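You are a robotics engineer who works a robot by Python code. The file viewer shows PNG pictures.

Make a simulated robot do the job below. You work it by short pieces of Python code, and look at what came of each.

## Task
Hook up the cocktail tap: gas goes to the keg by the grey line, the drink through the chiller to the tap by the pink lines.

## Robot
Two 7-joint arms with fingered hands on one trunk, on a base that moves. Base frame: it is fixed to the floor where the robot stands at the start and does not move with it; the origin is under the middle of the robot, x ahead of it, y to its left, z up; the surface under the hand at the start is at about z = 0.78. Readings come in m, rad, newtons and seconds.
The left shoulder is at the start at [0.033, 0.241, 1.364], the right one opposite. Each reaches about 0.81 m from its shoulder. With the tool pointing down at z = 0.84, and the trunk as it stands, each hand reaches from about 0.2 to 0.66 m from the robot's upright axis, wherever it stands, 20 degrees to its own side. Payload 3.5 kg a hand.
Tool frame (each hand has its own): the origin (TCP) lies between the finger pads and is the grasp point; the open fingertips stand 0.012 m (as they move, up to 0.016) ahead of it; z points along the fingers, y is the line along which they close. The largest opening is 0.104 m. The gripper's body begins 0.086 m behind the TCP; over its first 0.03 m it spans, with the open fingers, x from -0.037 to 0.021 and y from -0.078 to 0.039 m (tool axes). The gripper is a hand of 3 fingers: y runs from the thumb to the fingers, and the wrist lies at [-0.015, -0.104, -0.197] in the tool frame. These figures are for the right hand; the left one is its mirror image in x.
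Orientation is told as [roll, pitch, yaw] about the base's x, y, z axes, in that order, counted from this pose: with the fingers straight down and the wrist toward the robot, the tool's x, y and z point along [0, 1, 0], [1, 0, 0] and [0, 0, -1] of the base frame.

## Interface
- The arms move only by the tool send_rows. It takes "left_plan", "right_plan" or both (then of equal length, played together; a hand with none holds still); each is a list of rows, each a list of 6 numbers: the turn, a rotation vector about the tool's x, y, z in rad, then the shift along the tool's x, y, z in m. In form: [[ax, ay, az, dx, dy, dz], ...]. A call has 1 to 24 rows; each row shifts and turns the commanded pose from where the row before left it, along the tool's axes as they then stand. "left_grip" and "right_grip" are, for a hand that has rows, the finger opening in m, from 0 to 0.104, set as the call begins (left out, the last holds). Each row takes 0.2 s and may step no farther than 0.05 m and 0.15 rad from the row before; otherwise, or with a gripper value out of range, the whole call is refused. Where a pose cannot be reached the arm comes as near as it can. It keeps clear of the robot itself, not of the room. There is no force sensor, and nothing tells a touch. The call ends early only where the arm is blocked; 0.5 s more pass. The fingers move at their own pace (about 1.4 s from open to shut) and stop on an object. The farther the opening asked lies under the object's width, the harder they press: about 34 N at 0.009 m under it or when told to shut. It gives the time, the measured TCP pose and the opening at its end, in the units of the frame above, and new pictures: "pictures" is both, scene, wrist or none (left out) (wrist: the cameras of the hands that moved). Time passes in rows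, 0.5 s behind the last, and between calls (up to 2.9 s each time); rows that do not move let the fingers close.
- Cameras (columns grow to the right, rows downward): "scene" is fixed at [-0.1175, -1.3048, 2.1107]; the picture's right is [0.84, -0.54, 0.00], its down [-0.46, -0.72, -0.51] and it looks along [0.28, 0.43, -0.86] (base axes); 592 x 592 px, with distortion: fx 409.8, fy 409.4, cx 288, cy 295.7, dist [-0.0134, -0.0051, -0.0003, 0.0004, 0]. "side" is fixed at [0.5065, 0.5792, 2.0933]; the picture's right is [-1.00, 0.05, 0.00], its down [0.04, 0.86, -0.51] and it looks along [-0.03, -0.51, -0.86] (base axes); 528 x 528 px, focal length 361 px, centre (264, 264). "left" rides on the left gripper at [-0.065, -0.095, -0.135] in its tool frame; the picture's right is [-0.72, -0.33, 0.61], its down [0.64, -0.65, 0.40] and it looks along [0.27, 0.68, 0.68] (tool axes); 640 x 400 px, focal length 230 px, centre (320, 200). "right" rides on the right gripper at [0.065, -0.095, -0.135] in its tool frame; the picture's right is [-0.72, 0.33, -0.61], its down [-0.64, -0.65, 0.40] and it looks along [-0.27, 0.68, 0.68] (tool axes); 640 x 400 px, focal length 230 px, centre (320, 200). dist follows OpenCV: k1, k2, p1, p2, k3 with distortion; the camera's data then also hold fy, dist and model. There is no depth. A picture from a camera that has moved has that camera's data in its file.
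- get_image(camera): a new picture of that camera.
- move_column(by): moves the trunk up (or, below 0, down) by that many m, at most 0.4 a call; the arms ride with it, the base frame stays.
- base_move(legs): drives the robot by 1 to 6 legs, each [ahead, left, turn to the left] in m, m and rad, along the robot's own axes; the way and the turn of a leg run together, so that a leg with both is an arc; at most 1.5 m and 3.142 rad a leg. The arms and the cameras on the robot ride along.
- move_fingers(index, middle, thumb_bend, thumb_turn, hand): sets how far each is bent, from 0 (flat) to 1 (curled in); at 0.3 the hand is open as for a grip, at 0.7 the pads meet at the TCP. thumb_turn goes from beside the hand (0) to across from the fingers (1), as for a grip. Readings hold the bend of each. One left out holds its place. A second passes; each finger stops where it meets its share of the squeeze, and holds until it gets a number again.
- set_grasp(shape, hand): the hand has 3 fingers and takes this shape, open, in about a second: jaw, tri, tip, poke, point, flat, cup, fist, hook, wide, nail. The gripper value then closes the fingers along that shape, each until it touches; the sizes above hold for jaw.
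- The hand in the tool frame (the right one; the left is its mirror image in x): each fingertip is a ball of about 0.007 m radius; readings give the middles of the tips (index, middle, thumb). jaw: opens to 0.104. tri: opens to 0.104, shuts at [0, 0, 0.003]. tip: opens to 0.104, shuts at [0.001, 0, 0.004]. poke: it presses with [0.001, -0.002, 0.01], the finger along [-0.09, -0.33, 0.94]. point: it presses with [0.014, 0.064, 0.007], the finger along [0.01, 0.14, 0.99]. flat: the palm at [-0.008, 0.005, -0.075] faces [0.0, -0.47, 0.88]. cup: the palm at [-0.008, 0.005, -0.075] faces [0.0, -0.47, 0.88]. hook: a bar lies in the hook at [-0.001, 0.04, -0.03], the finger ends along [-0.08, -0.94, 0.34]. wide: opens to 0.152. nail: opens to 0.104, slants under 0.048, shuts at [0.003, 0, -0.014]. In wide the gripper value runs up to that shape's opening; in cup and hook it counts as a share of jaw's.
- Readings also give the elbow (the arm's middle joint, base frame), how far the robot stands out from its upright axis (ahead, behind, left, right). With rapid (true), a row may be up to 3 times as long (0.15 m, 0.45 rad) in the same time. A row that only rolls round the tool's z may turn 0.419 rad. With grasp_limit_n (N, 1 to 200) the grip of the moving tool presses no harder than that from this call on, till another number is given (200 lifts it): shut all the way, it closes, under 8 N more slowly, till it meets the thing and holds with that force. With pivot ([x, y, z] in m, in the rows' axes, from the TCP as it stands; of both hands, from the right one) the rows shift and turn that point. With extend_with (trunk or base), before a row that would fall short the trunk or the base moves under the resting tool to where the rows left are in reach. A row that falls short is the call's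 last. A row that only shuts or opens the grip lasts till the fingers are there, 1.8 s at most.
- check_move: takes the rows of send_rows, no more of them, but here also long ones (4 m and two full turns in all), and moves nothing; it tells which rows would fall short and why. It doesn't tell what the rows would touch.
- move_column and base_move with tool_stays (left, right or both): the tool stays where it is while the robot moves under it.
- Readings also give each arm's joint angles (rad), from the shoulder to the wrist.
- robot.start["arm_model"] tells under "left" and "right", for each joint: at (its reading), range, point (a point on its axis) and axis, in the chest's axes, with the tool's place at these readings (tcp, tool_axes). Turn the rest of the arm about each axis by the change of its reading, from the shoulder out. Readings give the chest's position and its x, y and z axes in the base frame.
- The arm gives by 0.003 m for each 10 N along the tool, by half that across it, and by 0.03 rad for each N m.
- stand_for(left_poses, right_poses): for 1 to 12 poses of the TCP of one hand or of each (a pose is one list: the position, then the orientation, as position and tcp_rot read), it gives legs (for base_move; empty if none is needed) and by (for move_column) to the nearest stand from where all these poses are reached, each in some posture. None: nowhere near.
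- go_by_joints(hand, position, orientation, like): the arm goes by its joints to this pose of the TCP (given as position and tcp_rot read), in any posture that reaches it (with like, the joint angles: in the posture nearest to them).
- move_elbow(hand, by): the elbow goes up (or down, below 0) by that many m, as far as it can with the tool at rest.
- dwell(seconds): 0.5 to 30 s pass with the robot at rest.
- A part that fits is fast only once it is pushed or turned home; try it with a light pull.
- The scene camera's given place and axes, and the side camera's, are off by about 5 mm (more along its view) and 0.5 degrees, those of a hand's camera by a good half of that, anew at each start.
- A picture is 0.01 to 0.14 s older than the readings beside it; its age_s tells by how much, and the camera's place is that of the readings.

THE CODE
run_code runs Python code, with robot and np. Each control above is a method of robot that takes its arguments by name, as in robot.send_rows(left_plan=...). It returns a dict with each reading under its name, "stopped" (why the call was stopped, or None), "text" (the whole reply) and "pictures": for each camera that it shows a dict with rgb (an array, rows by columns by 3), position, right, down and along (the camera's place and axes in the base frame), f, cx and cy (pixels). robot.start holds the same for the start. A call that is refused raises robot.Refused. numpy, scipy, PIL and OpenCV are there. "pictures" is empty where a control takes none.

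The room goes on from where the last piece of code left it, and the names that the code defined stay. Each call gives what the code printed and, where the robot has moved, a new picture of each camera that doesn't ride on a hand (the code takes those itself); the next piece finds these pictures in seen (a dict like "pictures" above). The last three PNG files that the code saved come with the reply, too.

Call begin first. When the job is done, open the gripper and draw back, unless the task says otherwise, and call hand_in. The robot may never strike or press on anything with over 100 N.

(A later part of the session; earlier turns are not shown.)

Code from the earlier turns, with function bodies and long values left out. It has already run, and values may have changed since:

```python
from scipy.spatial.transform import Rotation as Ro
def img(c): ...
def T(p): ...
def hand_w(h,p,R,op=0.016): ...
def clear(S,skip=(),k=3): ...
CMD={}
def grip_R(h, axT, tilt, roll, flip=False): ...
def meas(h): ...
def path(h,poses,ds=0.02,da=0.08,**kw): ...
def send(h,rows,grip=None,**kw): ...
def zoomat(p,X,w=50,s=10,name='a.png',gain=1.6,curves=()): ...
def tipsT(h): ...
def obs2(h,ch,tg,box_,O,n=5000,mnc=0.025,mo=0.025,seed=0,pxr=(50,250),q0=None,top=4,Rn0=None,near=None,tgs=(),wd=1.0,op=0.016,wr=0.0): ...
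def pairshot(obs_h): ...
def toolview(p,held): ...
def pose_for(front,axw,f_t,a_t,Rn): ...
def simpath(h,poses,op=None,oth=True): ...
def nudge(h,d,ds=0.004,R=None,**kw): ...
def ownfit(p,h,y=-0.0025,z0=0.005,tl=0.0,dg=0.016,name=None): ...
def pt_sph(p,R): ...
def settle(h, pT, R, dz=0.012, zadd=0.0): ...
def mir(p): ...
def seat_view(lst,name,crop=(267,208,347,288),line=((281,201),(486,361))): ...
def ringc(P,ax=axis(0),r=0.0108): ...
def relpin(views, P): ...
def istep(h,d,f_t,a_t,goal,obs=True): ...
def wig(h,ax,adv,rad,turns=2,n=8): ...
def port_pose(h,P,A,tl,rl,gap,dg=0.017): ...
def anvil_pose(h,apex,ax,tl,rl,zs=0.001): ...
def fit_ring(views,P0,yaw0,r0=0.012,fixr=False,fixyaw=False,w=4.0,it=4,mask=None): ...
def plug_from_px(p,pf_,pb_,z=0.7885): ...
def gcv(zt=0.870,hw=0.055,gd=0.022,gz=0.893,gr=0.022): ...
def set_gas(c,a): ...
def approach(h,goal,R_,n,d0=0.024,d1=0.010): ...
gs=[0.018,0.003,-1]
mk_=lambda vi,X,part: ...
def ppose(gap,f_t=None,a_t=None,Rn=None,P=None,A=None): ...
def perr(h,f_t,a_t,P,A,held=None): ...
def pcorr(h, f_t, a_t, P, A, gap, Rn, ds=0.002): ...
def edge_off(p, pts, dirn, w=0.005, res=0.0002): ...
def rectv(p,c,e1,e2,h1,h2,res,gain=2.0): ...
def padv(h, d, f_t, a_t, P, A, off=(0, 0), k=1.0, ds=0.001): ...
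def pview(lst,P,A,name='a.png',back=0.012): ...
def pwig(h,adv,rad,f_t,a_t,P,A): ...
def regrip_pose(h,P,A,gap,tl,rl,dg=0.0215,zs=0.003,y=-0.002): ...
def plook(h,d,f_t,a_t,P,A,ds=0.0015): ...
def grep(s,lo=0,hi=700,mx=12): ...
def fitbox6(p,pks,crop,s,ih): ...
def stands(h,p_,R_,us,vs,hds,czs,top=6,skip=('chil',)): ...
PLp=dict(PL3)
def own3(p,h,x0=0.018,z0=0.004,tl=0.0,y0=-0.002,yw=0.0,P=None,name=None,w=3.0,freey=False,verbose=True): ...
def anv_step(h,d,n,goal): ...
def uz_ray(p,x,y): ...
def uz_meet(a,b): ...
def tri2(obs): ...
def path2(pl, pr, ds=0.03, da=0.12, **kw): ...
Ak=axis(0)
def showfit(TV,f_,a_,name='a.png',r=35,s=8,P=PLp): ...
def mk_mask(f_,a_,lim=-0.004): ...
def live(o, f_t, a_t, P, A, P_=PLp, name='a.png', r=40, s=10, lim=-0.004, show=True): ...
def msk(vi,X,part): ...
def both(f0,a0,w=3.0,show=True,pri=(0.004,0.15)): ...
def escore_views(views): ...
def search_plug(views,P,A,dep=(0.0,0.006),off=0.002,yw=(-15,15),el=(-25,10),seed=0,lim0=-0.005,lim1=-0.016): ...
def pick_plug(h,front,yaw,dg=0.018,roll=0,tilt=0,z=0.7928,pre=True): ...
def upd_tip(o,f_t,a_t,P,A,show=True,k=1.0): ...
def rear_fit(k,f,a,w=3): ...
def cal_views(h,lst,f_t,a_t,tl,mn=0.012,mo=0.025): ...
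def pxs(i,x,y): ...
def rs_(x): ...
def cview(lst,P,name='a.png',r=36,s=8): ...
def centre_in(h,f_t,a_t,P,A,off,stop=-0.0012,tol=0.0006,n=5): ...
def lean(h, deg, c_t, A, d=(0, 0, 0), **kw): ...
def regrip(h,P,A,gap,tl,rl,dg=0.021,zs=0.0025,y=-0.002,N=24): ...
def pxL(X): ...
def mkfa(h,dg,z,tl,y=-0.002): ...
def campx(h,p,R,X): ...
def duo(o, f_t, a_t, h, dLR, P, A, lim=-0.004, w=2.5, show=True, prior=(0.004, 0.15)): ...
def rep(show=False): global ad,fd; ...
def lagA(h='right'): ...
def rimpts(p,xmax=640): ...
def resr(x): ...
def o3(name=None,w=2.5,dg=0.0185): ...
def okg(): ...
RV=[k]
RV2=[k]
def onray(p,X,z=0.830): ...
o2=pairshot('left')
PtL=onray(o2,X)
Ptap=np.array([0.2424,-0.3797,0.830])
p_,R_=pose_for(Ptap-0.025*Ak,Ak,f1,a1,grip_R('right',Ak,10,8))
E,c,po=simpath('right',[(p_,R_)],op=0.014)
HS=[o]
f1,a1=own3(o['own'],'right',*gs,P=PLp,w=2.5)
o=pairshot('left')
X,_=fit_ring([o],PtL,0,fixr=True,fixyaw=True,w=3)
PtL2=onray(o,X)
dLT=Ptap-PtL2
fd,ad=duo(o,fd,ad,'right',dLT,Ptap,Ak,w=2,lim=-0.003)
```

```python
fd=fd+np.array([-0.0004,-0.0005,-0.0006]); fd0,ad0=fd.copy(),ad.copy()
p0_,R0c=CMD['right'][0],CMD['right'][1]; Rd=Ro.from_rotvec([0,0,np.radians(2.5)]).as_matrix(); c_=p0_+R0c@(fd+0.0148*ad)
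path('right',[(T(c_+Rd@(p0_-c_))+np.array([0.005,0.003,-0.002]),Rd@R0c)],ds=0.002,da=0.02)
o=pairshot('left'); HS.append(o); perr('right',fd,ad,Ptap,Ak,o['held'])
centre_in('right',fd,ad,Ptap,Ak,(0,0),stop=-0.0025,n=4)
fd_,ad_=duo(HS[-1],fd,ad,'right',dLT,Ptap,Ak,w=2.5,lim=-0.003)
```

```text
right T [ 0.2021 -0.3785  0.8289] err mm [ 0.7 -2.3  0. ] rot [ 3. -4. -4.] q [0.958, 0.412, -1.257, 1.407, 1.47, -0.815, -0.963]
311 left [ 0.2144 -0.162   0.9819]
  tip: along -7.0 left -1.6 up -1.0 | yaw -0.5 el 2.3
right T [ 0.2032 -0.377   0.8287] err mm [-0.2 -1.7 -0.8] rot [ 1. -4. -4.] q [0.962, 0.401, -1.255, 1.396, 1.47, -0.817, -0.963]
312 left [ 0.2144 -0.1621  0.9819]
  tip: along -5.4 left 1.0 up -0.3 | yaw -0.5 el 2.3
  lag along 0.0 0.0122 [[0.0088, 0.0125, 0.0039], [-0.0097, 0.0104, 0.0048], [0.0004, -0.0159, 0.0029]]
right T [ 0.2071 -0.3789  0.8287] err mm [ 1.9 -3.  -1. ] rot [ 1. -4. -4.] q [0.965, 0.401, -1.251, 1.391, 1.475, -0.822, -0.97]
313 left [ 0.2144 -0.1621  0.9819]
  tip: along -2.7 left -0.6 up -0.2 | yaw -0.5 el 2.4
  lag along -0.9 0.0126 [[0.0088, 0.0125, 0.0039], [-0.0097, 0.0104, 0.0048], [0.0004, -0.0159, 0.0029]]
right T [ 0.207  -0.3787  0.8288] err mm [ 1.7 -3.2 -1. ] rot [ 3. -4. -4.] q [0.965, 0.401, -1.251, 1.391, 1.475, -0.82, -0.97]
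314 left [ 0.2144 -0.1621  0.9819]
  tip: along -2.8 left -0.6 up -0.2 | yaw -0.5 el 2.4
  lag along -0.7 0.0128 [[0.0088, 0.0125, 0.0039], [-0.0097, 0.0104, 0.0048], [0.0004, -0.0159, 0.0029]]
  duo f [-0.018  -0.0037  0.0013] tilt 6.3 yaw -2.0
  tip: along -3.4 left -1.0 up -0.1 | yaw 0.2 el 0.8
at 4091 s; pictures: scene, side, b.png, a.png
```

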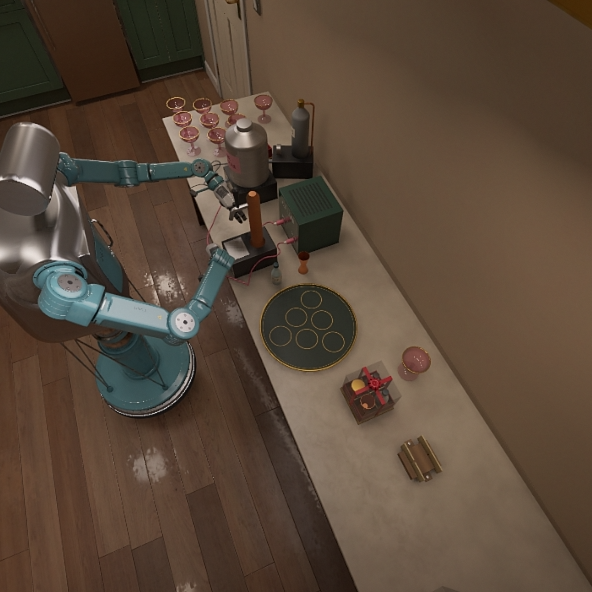

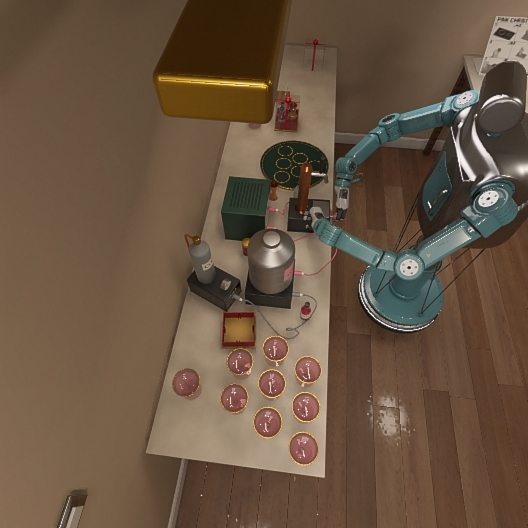

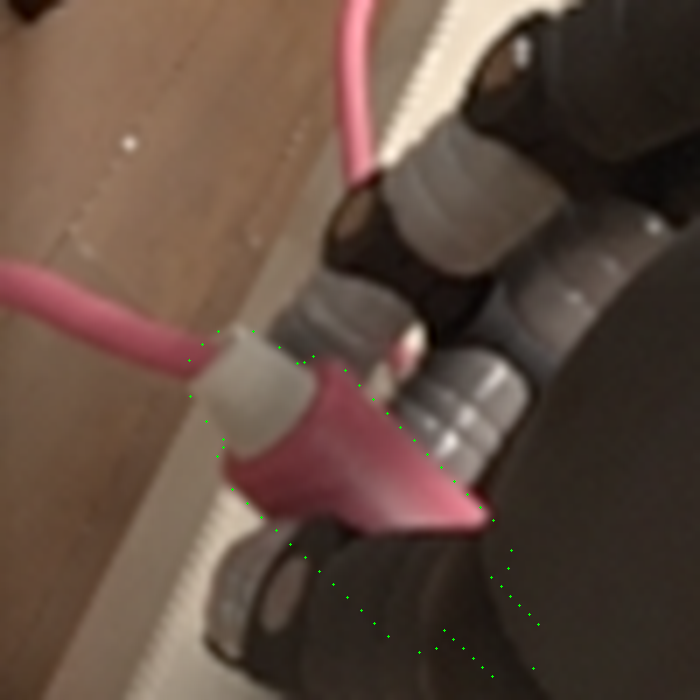

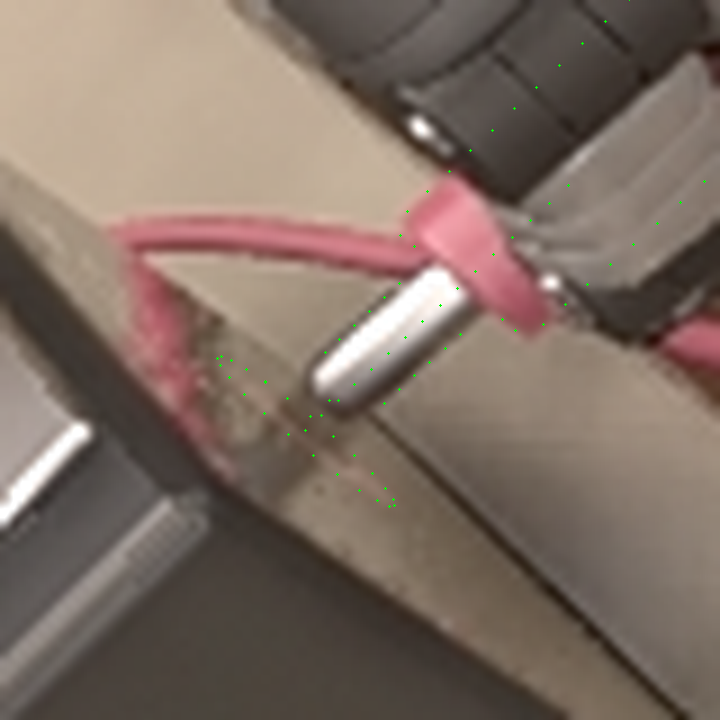

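```python
fd,ad=fd_+np.array([-0.0003,-0.0003,-0.0004]),ad_
centre_in('right',fd,ad,Ptap,Ak,(0,0),stop=-0.001,n=4)
for it_ in range(3):
    e=padv('right',0.0017,fd,ad,Ptap,Ak,k=0.4)
    own3(HS[-1]['own'],'right',0.019,gs[1],gs[2],P=PLp,w=2.5)
    if abs(gs[2]-9)>8 or (T(CMD['right'][0])-T(HS[-1]['held'][0]))[0]>0.0025: break
cview(HS[-3:],PtL2,name='c.png',r=32,s=9); fd_,ad_=duo(HS[-1],fd,ad,'right',dLT,Ptap,Ak,w=2.5,lim=-0.002)
```

```text
right T [ 0.206  -0.3763  0.8297] err mm [-0.6 -1.6  0.1] rot [ 3. -4. -4.] q [0.965, 0.398, -1.251, 1.386, 1.475, -0.82, -0.97]
315 left [ 0.2144 -0.1621  0.9819]
  tip: along -2.5 left 0.2 up 0.6 | yaw 0.1 el 0.8
  lag along -0.1 0.0128 [[0.0088, 0.0125, 0.0039], [-0.0097, 0.0104, 0.0048], [0.0004, -0.0159, 0.0029]]
right T [ 0.207  -0.3758  0.8306] err mm [-0.4 -0.9  1.4] rot [ 3. -4. -4.] q [0.965, 0.396, -1.251, 1.381, 1.478, -0.822, -0.976]
316 left [ 0.2144 -0.1621  0.9819]
  tip: along -2.4 left 0.1 up 0.6 | yaw 0.2 el 0.7
  lag along 0.7 0.0128 [[0.0088, 0.0125, 0.0039], [-0.0097, 0.0104, 0.0048], [0.0004, -0.0159, 0.0029]]
right T [ 0.2086 -0.3762  0.8291] err mm [ 0.3 -1.3  0.2] rot [ 3. -4. -2.] q [0.965, 0.393, -1.25, 1.374, 1.482, -0.822, -0.984]
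317 left [ 0.2144 -0.1621  0.9819]
  tip: along -0.9 left 0.1 up -0.4 | yaw 0.2 el 0.7
  lag along -0.0 0.0128 [[0.0088, 0.0125, 0.0039], [-0.0097, 0.0104, 0.0048], [0.0004, -0.0159, 0.0029]]
right T [ 0.2095 -0.3764  0.8277] err mm [-0.5 -1.4 -1.3] rot [ 3. -4. -4.] q [0.967, 0.384, -1.246, 1.358, 1.487, -0.826, -0.991]
318 left [ 0.2143 -0.1621  0.9819]
  tip: along 1.2 left 0.6 up -1.0 | yaw 0.2 el 0.8
  lag along -0.4 0.0127 [[0.0088, 0.0125, 0.0039], [-0.0097, 0.0104, 0.0048], [0.0004, -0.0159, 0.0029]]
right dg 0.0201 z 0.0004 tilt 8.2 y -0.0020 n 21 mad 0.16
right T [ 0.2116 -0.3761  0.8303] err mm [-0.1 -0.9  0.9] rot [ 3. -4. -4.] q [0.969, 0.384, -1.246, 1.356, 1.489, -0.827, -0.995]
319 left [ 0.2143 -0.1621  0.9819]
  tip: along 2.1 left -0.2 up 1.0 | yaw 0.2 el 0.7
  lag along 0.5 0.0127 [[0.0088, 0.0125, 0.0039], [-0.009, 0.0118, 0.0037], [0.0004, -0.0159, 0.0029]]
right dg 0.0193 z 0.0001 tilt 5.3 y -0.0020 n 23 mad 0.24
right T [ 0.2126 -0.3761  0.8286] err mm [-0.8 -1.  -0.4] rot [ 3. -4. -2.] q [0.97, 0.38, -1.243, 1.347, 1.492, -0.831, -1.002]
320 left [ 0.2142 -0.1621  0.982 ]
  tip: along 3.6 left -0.1 up -0.0 | yaw 0.3 el 0.7
  lag along 0.6 0.0112 [[0.0087, 0.0126, 0.0043], [-0.009, 0.0118, 0.0037], [0.0011, -0.0167, 0.0029]]
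right dg 0.0188 z 0.0005 tilt 7.1 y -0.0020 n 24 mad 0.16
  duo f [-0.0183 -0.0026  0.0022] tilt 7.4 yaw -0.2
  tip: along 3.8 left 2.0 up -1.3 | yaw 2.3 el -0.1
at 4098 s; pictures: scene, side, c.png, b.png, a.png
```

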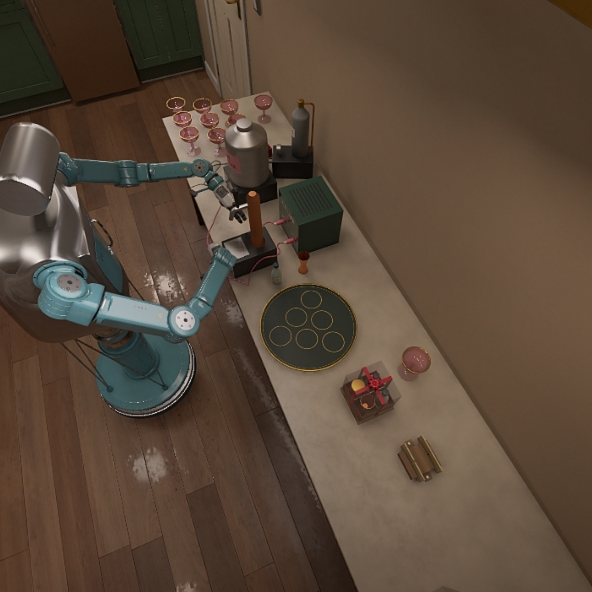

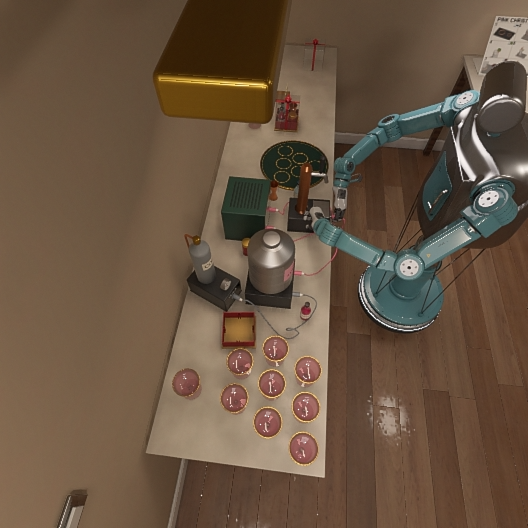

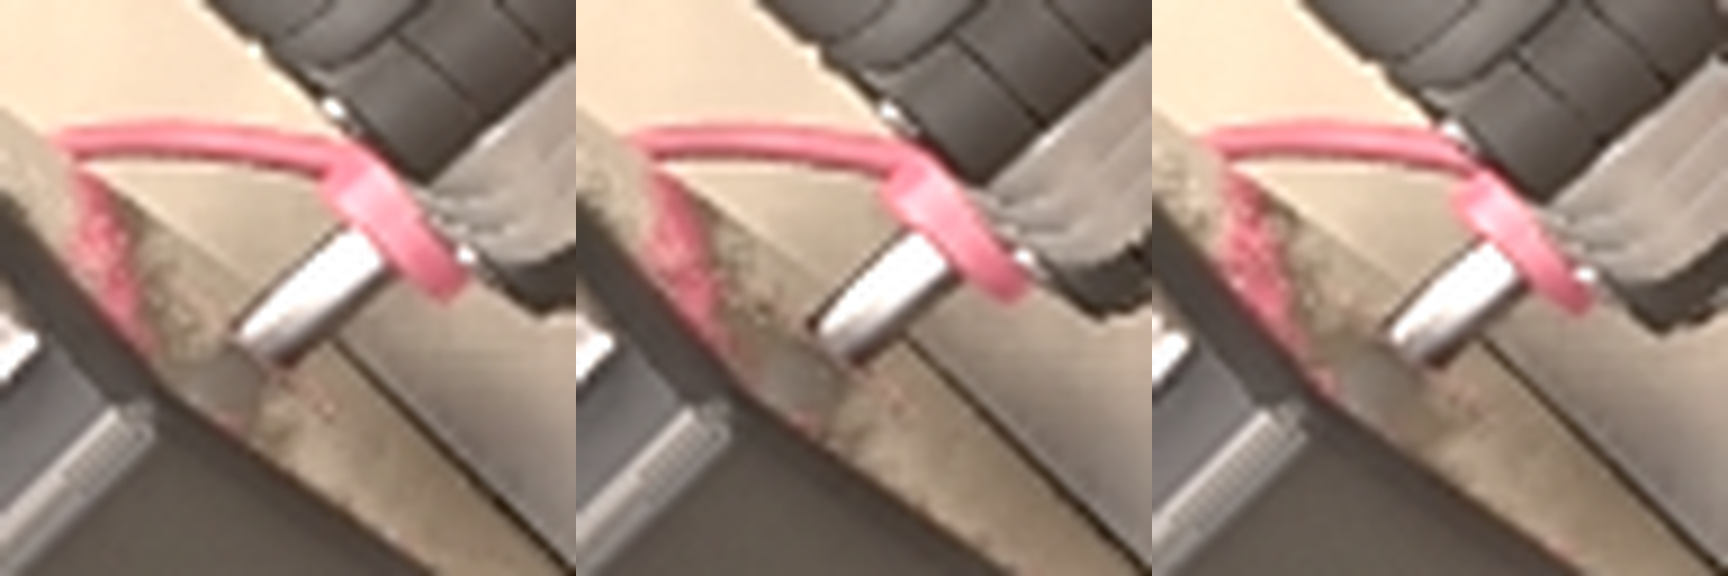

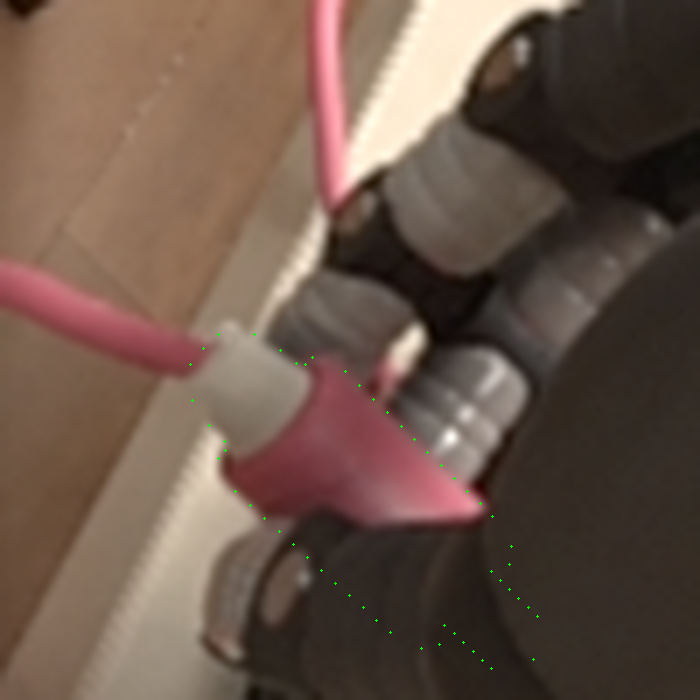

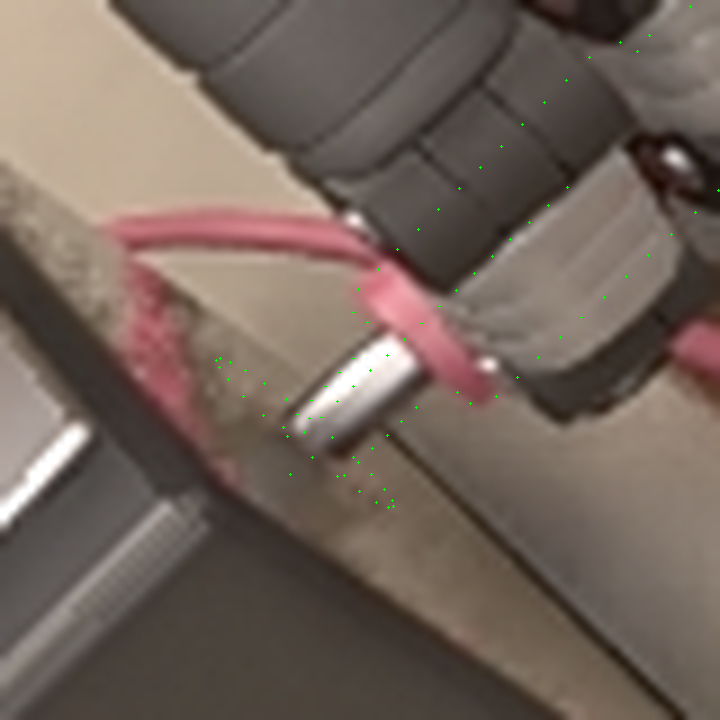

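```python
send('right',[[0]*6]*2,grip=0.0,grasp_limit_n=10)
pwig('right',0.0035,0.0012,fd,ad,Ptap,Ak); own3(HS[-1]['own'],'right',0.0185,gs[1],gs[2],P=PLp,w=2.5)
if abs(gs[2]-8)<8 and gs[1]>-0.003:
    send('right',[[0]*6]*2,grip=0.0,grasp_limit_n=15)
    l_=(T(CMD['right'][0])-T(HS[-1]['held'][0]))[0]
    pwig('right',float(np.clip(0.0055-l_,0.001,0.0035)),0.0016,fd,ad,Ptap,Ak)
own3(HS[-1]['own'],'right',0.018,gs[1],gs[2],P=PLp,w=2.5,name='b.png'); cview(HS[-3:],PtL2,r=32,s=9)
t,Rm=meas('right'); print(clear(hand_w('right',t,Rm,0.012),k=2))
```

```text
right T [ 0.2159 -0.3745  0.8294] err mm [-1.1  0.7  0.4] rot [ 0. -2.  0.] q [0.974, 0.368, -1.237, 1.323, 1.503, -0.841, -1.018]
321 left [ 0.2139 -0.1621  0.9822]
  tip: along 6.7 left 1.4 up -0.1 | yaw 0.3 el 0.6
  lag along 1.0 left -0.0 up 0.1 0.0101 [[0.0095, 0.0117, 0.0043], [-0.0096, 0.0113, 0.0036], [0.0003, -0.0144, 0.0033]]
right dg 0.0183 z 0.0002 tilt 5.5 y -0.0020 n 25 mad 0.19
right T [ 0.2189 -0.3752  0.8284] err mm [-1.5 -0.  -0.6] rot [-1. -2.  0.] q [0.976, 0.36, -1.23, 1.309, 1.503, -0.846, -1.025]
322 left [ 0.2139 -0.1624  0.9822]
  tip: along 9.7 left 1.5 up -0.5 | yaw 0.3 el 0.7
  lag along 1.6 left -0.2 up 0.5 0.0117 [[0.009, 0.0119, 0.0028], [-0.0096, 0.0113, 0.0036], [0.0, -0.0149, 0.003]]
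right dg 0.0194 z -0.0006 tilt 9.1 y -0.0020 n 24 mad 0.19
[(0.0044, 'tapb'), (0.021, 'hose2')]
at 4107 s; pictures: scene, side, b.png, a.png
```

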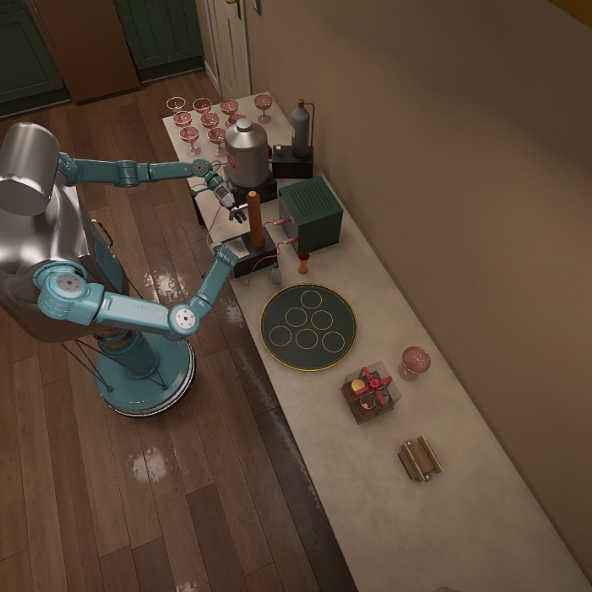

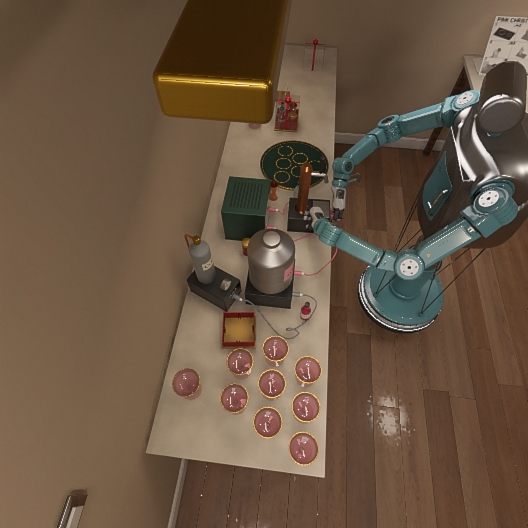

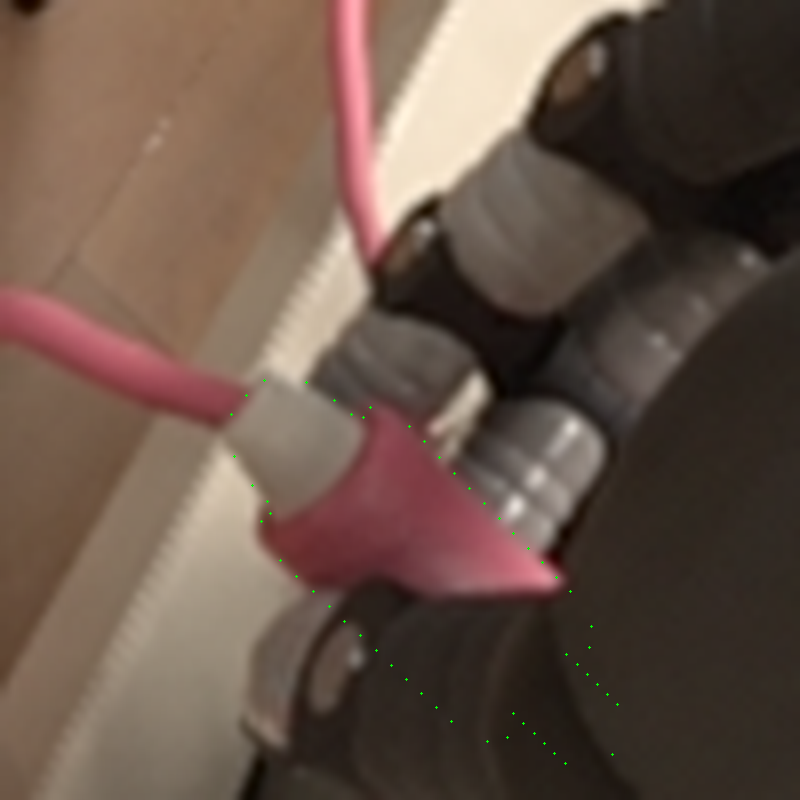

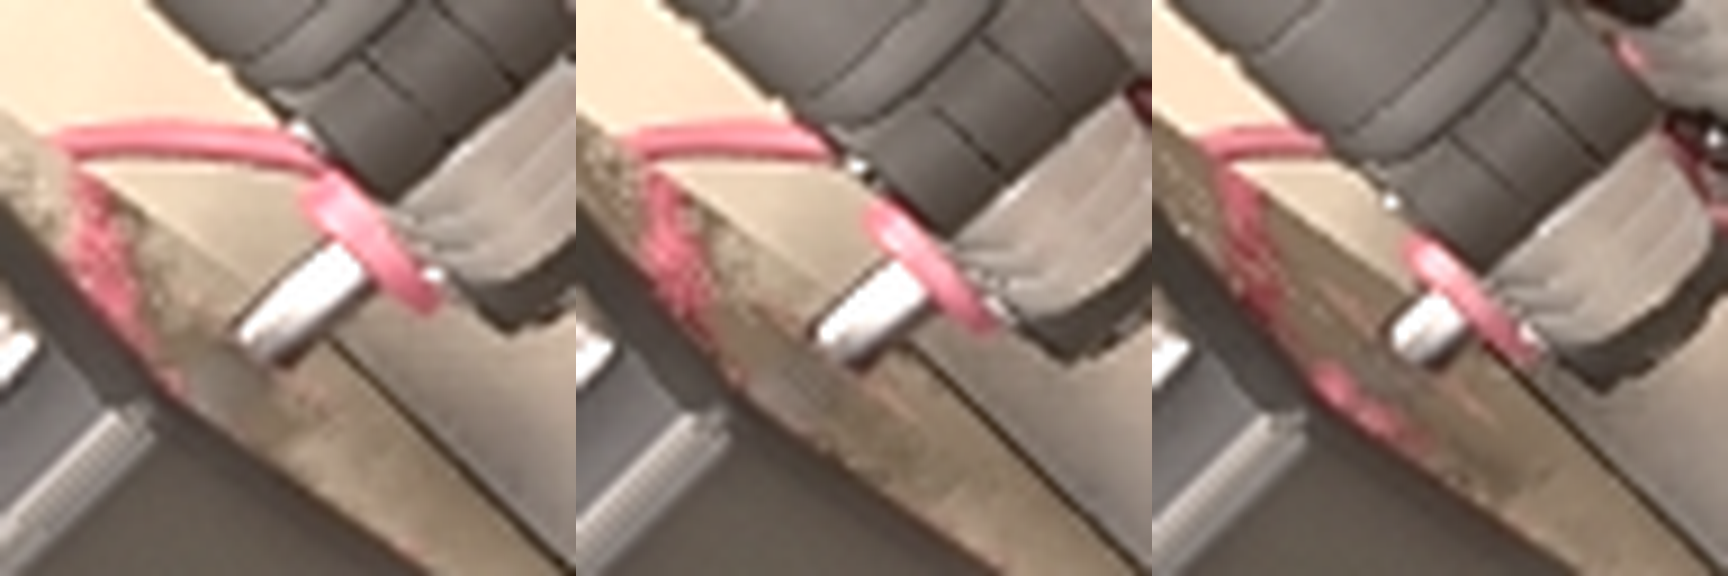

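```python
pwig('right',0.0022,0.0014,fd,ad,Ptap,Ak)
l_=lagA(); nudge('right',np.array([-l_[0]+0.0003,0,0]),ds=0.001)
send('right',[[0]*6]*4,grip=0.030,grasp_limit_n=6)
o=pairshot('left'); HS.append(o); own3(o['own'],'right',0.018,-0.0005,8,P=PLp,w=3,name='b.png'); perr('right',*mkfa('right',*gs),Ptap,Ak,o['held'])
nudge('left',[0.010,0,0],ds=0.01); o=pairshot('left'); HS.append(o)
cview(HS[-3:-1],PtL2,r=32,s=9); cview(HS[-1:],PtL2,r=32,s=9,name='c.png')
```

```text
right T [ 0.2194 -0.3755  0.8297] err mm [-3.2 -0.4  0.7] rot [-1. -0.  1.] q [0.976, 0.354, -1.225, 1.292, 1.511, -0.853, -1.04]
323 left [ 0.2128 -0.1634  0.9819]
  tip: along 11.0 left 0.7 up -0.2 | yaw 0.4 el 0.5
  lag along 2.5 left 0.6 up 0.1 0.0103 [[0.0087, 0.0119, 0.0044], [-0.0081, 0.0106, 0.0039], [0.0013, -0.0145, 0.0029]]
right T [ 0.2191 -0.3755  0.8302] err mm [-1.4 -0.3  1.2] rot [-1. -2.  0.] q [0.974, 0.358, -1.225, 1.302, 1.506, -0.85, -1.033]
324 left [ 0.2137 -0.1637  0.9831]
right dg 0.0171 z -0.0002 tilt 6.6 y -0.0020 n 27 mad 0.27
  tip: along 11.2 left 3.6 up -0.5 | yaw 2.3 el 0.6
left T [ 0.3491 -0.2699  0.9121] err mm [-0.1  2.6 -1.2] rot [-0.  1. -6.] q [0.867, 0.412, -0.646, 1.166, -1.613, 0.932, 1.813]
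325 left [ 0.2243 -0.1629  0.982 ]
at 4116 s; pictures: scene, side, b.png, a.png, c.png
```

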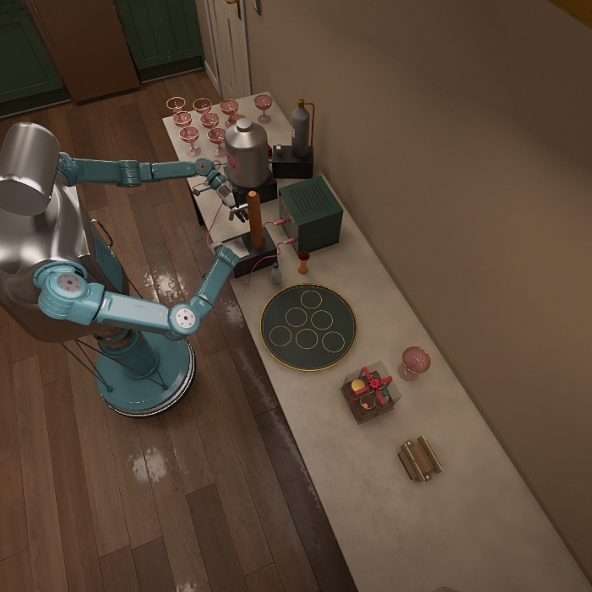

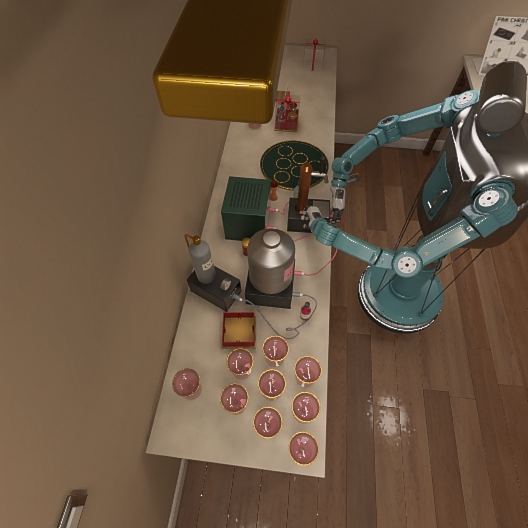

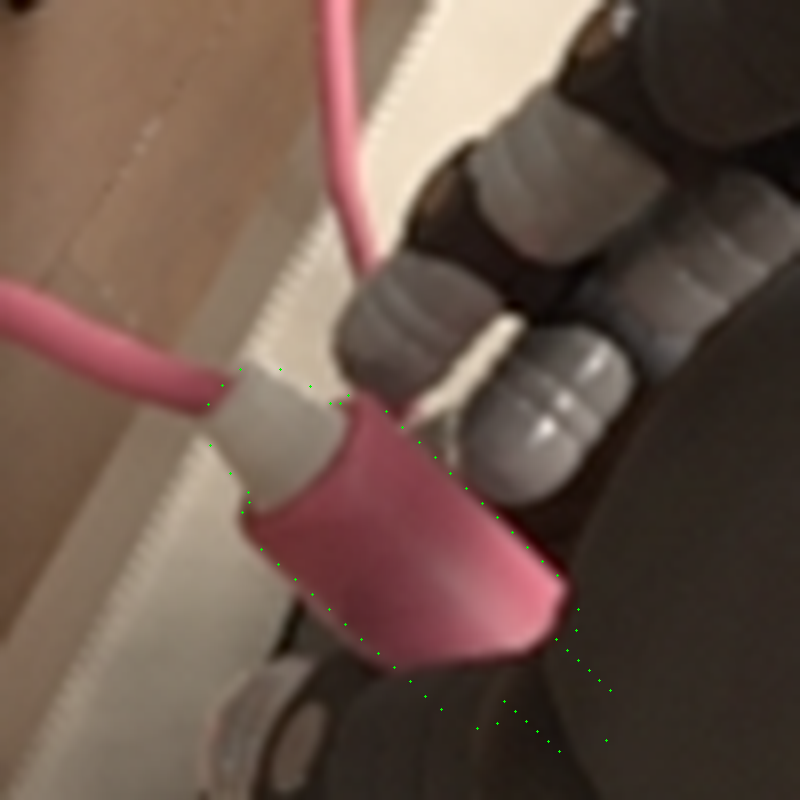

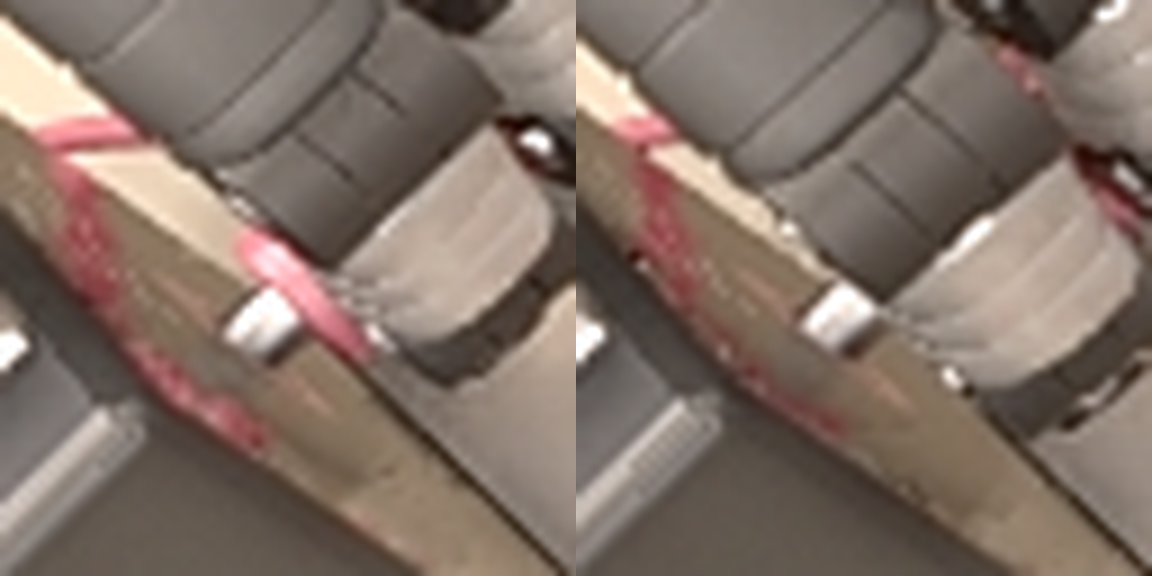

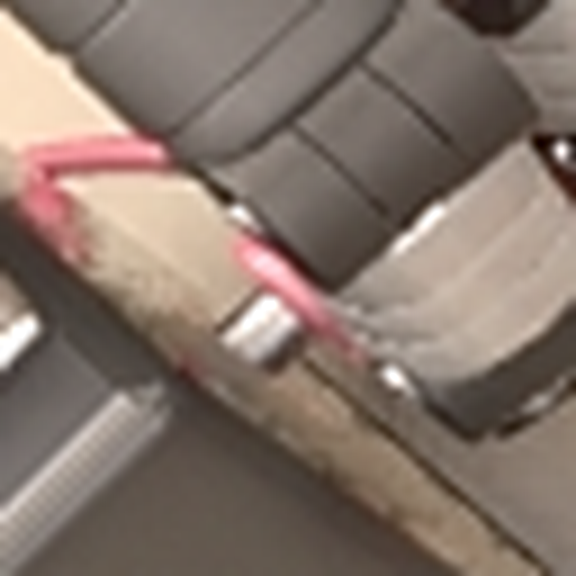

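```python
Pe=np.array([0.2419,-0.3772,0.8293])
fP,aP=regrip('right',Pe,Ak,0.0055,12,8,dg=0.021,zs=0.0022,y=-0.0015,N=24)
o=pairshot('left'); HS.append(o); own3(o['own'],'right',0.021,0.001,12,P=PLp,w=3)
pwig('right',0.0045,0.0018,fP,aP,Pe,Ak)
l_=(T(CMD['right'][0])-T(HS[-1]['held'][0]))[0]
pwig('right',float(np.clip(0.0072-l_,0.001,0.003)),0.002,fP,aP,Pe,Ak)
cview(HS[-3:],PtL2,r=32,s=9); own3(HS[-1]['own'],'right',0.020,gs[1],12,P=PLp,w=3,name='b.png')
t,Rm=meas('right'); print(clear(hand_w('right',t,Rm,0.012),k=2))
```

```text
[(0.0026, 'tapb'), (0.0221, 'hose2')]
right T [ 0.2118 -0.3757  0.8323] err mm [0.1 0.  0.9] rot [ 2.  1. -1.] q [0.96, 0.428, -1.279, 1.463, 1.347, -0.733, -0.857]
off [-3.   0.4  0.6]
right T [ 0.2139 -0.3743  0.8301] err mm [-0.3  1.8 -0.9] rot [ 4.  1. -1.] q [0.962, 0.422, -1.278, 1.447, 1.358, -0.733, -0.871]
off [-1.   0.8 -1.5]
right T [ 0.2148 -0.3751  0.8321] err mm [-0.1  1.7 -0. ] rot [ 4.  1. -1.] q [0.963, 0.422, -1.276, 1.445, 1.36, -0.735, -0.874]
off [0.4 0.6 0.1]
free lag [-0.3 -1.3  0.4] dg 0.0211
0.0116 [[0.009, 0.012, 0.0047], [-0.0091, 0.0135, 0.0031], [0.0008, -0.0144, 0.0033]]
326 left [ 0.2242 -0.163   0.982 ]
right dg 0.0211 z 0.0001 tilt 13.2 y -0.0020 n 22 mad 0.19
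right T [ 0.2158 -0.3772  0.8324] err mm [-3.6 -0.5  0.3] rot [3. 4. 1.] q [0.962, 0.419, -1.271, 1.435, 1.374, -0.74, -0.894]
327 left [ 0.2238 -0.1629  0.9822]
  tip: along 10.3 left -1.3 up -0.1 | yaw 0.2 el -0.1
  lag along 3.2 left 0.1 up 0.4 0.0118 [[0.007, 0.0121, 0.0037], [-0.0082, 0.012, 0.0023], [0.0008, -0.0144, 0.0033]]
right T [ 0.2178 -0.3761  0.8311] err mm [-4.6  0.7 -1. ] rot [1. 7. 0.] q [0.962, 0.41, -1.265, 1.421, 1.375, -0.747, -0.897]
328 left [ 0.2239 -0.1626  0.9822]
  tip: along 12.2 left -0.3 up -0.4 | yaw 0.1 el -0.3
  lag along 4.3 left -1.0 up 0.6 0.011 [[0.0092, 0.0123, 0.0042], [-0.008, 0.0128, 0.003], [0.0008, -0.0144, 0.0033]]
right dg 0.0198 z 0.0005 tilt 11.5 y -0.0020 n 25 mad 0.17
[(0.0048, 'tapb'), (0.0222, 'hose2')]
at 4131 s; pictures: scene, side, a.png, b.png
```

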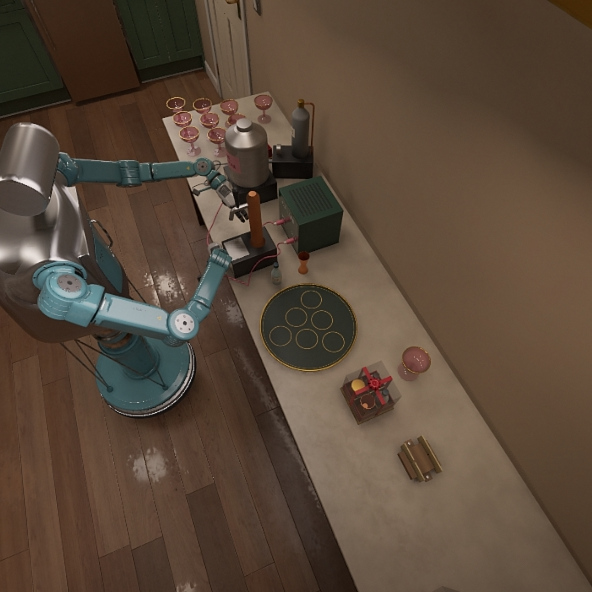

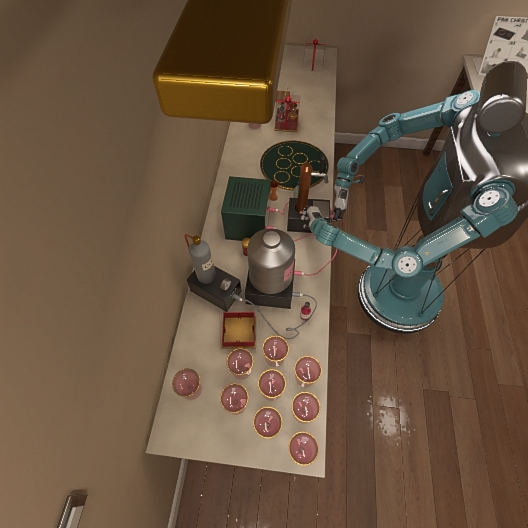

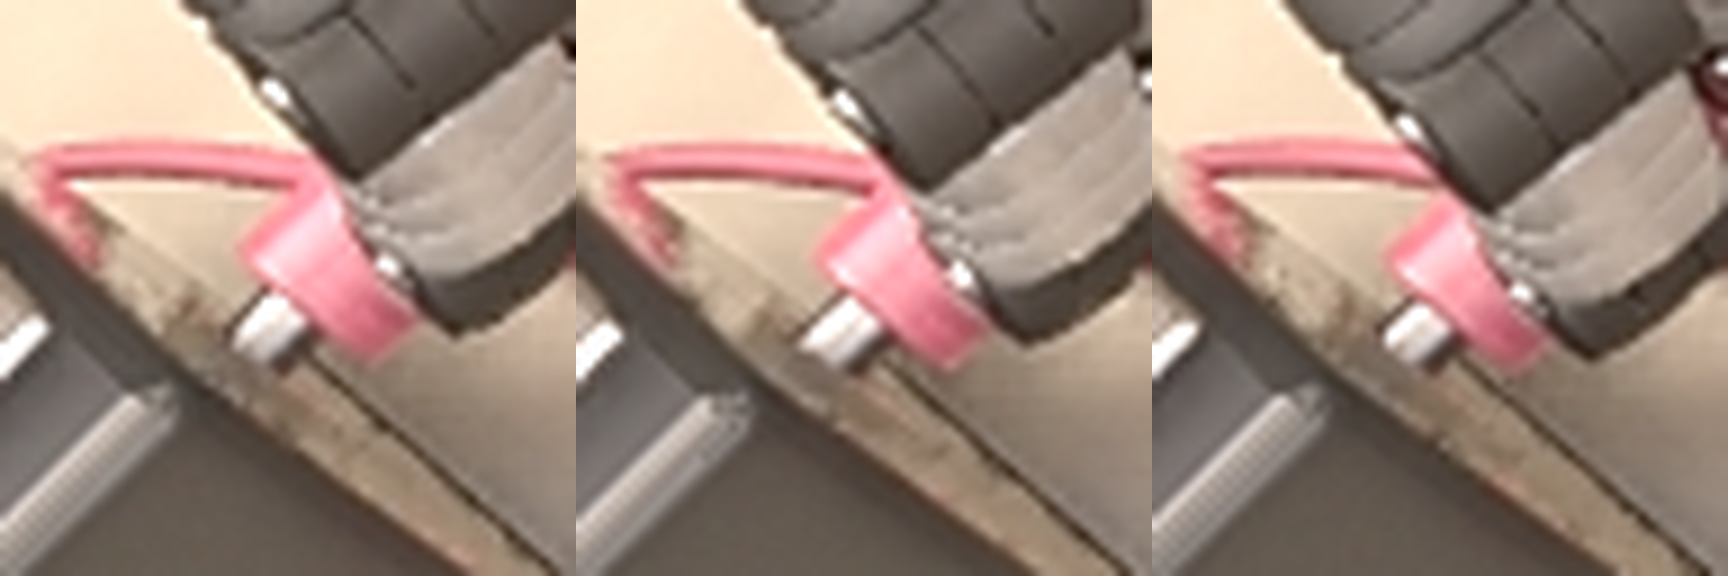

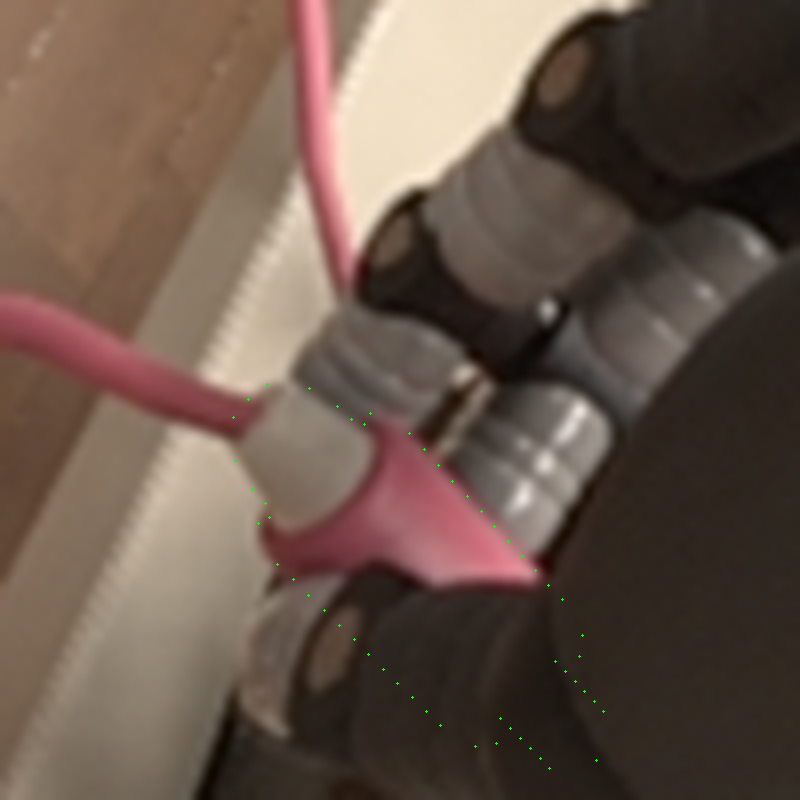

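```python
for it_ in range(3):
    l_=(T(CMD['right'][0])-T(HS[-1]['held'][0]))[0]
    e=pwig('right',float(np.clip(0.0075-l_,0.0005,0.003)),0.002,fP,aP,Pe,Ak)
    if e[0]>0.0175: break
cview(HS[-3:],PtL2,r=32,s=9); own3(HS[-1]['own'],'right',0.0185,gs[1],12,P=PLp,w=3,name='b.png')
t,Rm=meas('right'); print(clear(hand_w('right',t,Rm,0.012),k=2))
```

```text
right T [ 0.2194 -0.3763  0.8322] err mm [-6.1  0.4  0.1] rot [-1. 10.  3.] q [0.963, 0.407, -1.26, 1.41, 1.382, -0.756, -0.906]
329 left [ 0.2237 -0.1627  0.9823]
  tip: along 12.9 left -0.6 up -0.0 | yaw 0.2 el -0.5
  lag along 6.6 left -0.6 up 0.1 0.0106 [[0.0092, 0.0123, 0.0042], [-0.008, 0.0128, 0.003], [0.0008, -0.0144, 0.0033]]
right T [ 0.2209 -0.3777  0.8323] err mm [-5.5 -0.9  0.2] rot [1. 8. 2.] q [0.962, 0.405, -1.253, 1.405, 1.384, -0.757, -0.915]
330 left [ 0.2238 -0.1625  0.9822]
  tip: along 14.9 left -2.0 up -0.1 | yaw 0.2 el -0.3
  lag along 5.5 left 0.7 up 0.2 0.0106 [[0.0099, 0.0111, 0.0041], [-0.008, 0.0128, 0.003], [0.0008, -0.0144, 0.0033]]
right T [ 0.2233 -0.3758  0.8314] err mm [-5.1  1.  -0.7] rot [-1.  8.  2.] q [0.962, 0.393, -1.248, 1.388, 1.389, -0.761, -0.927]
331 left [ 0.2236 -0.163   0.9805]
  tip: along 17.0 left 0.1 up -0.2 | yaw 0.2 el -0.4
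  lag along 5.4 left -1.3 up 0.3 0.0113 [[0.0079, 0.0115, 0.0043], [-0.008, 0.0128, 0.003], [0.0004, -0.0147, 0.003]]
right dg 0.0194 z 0.0006 tilt 12.5 y -0.0020 n 25 mad 0.24
[(-0.0, 'tapb'), (0.022, 'hose2')]
at 4144 s; pictures: scene, side, a.png, b.png
```

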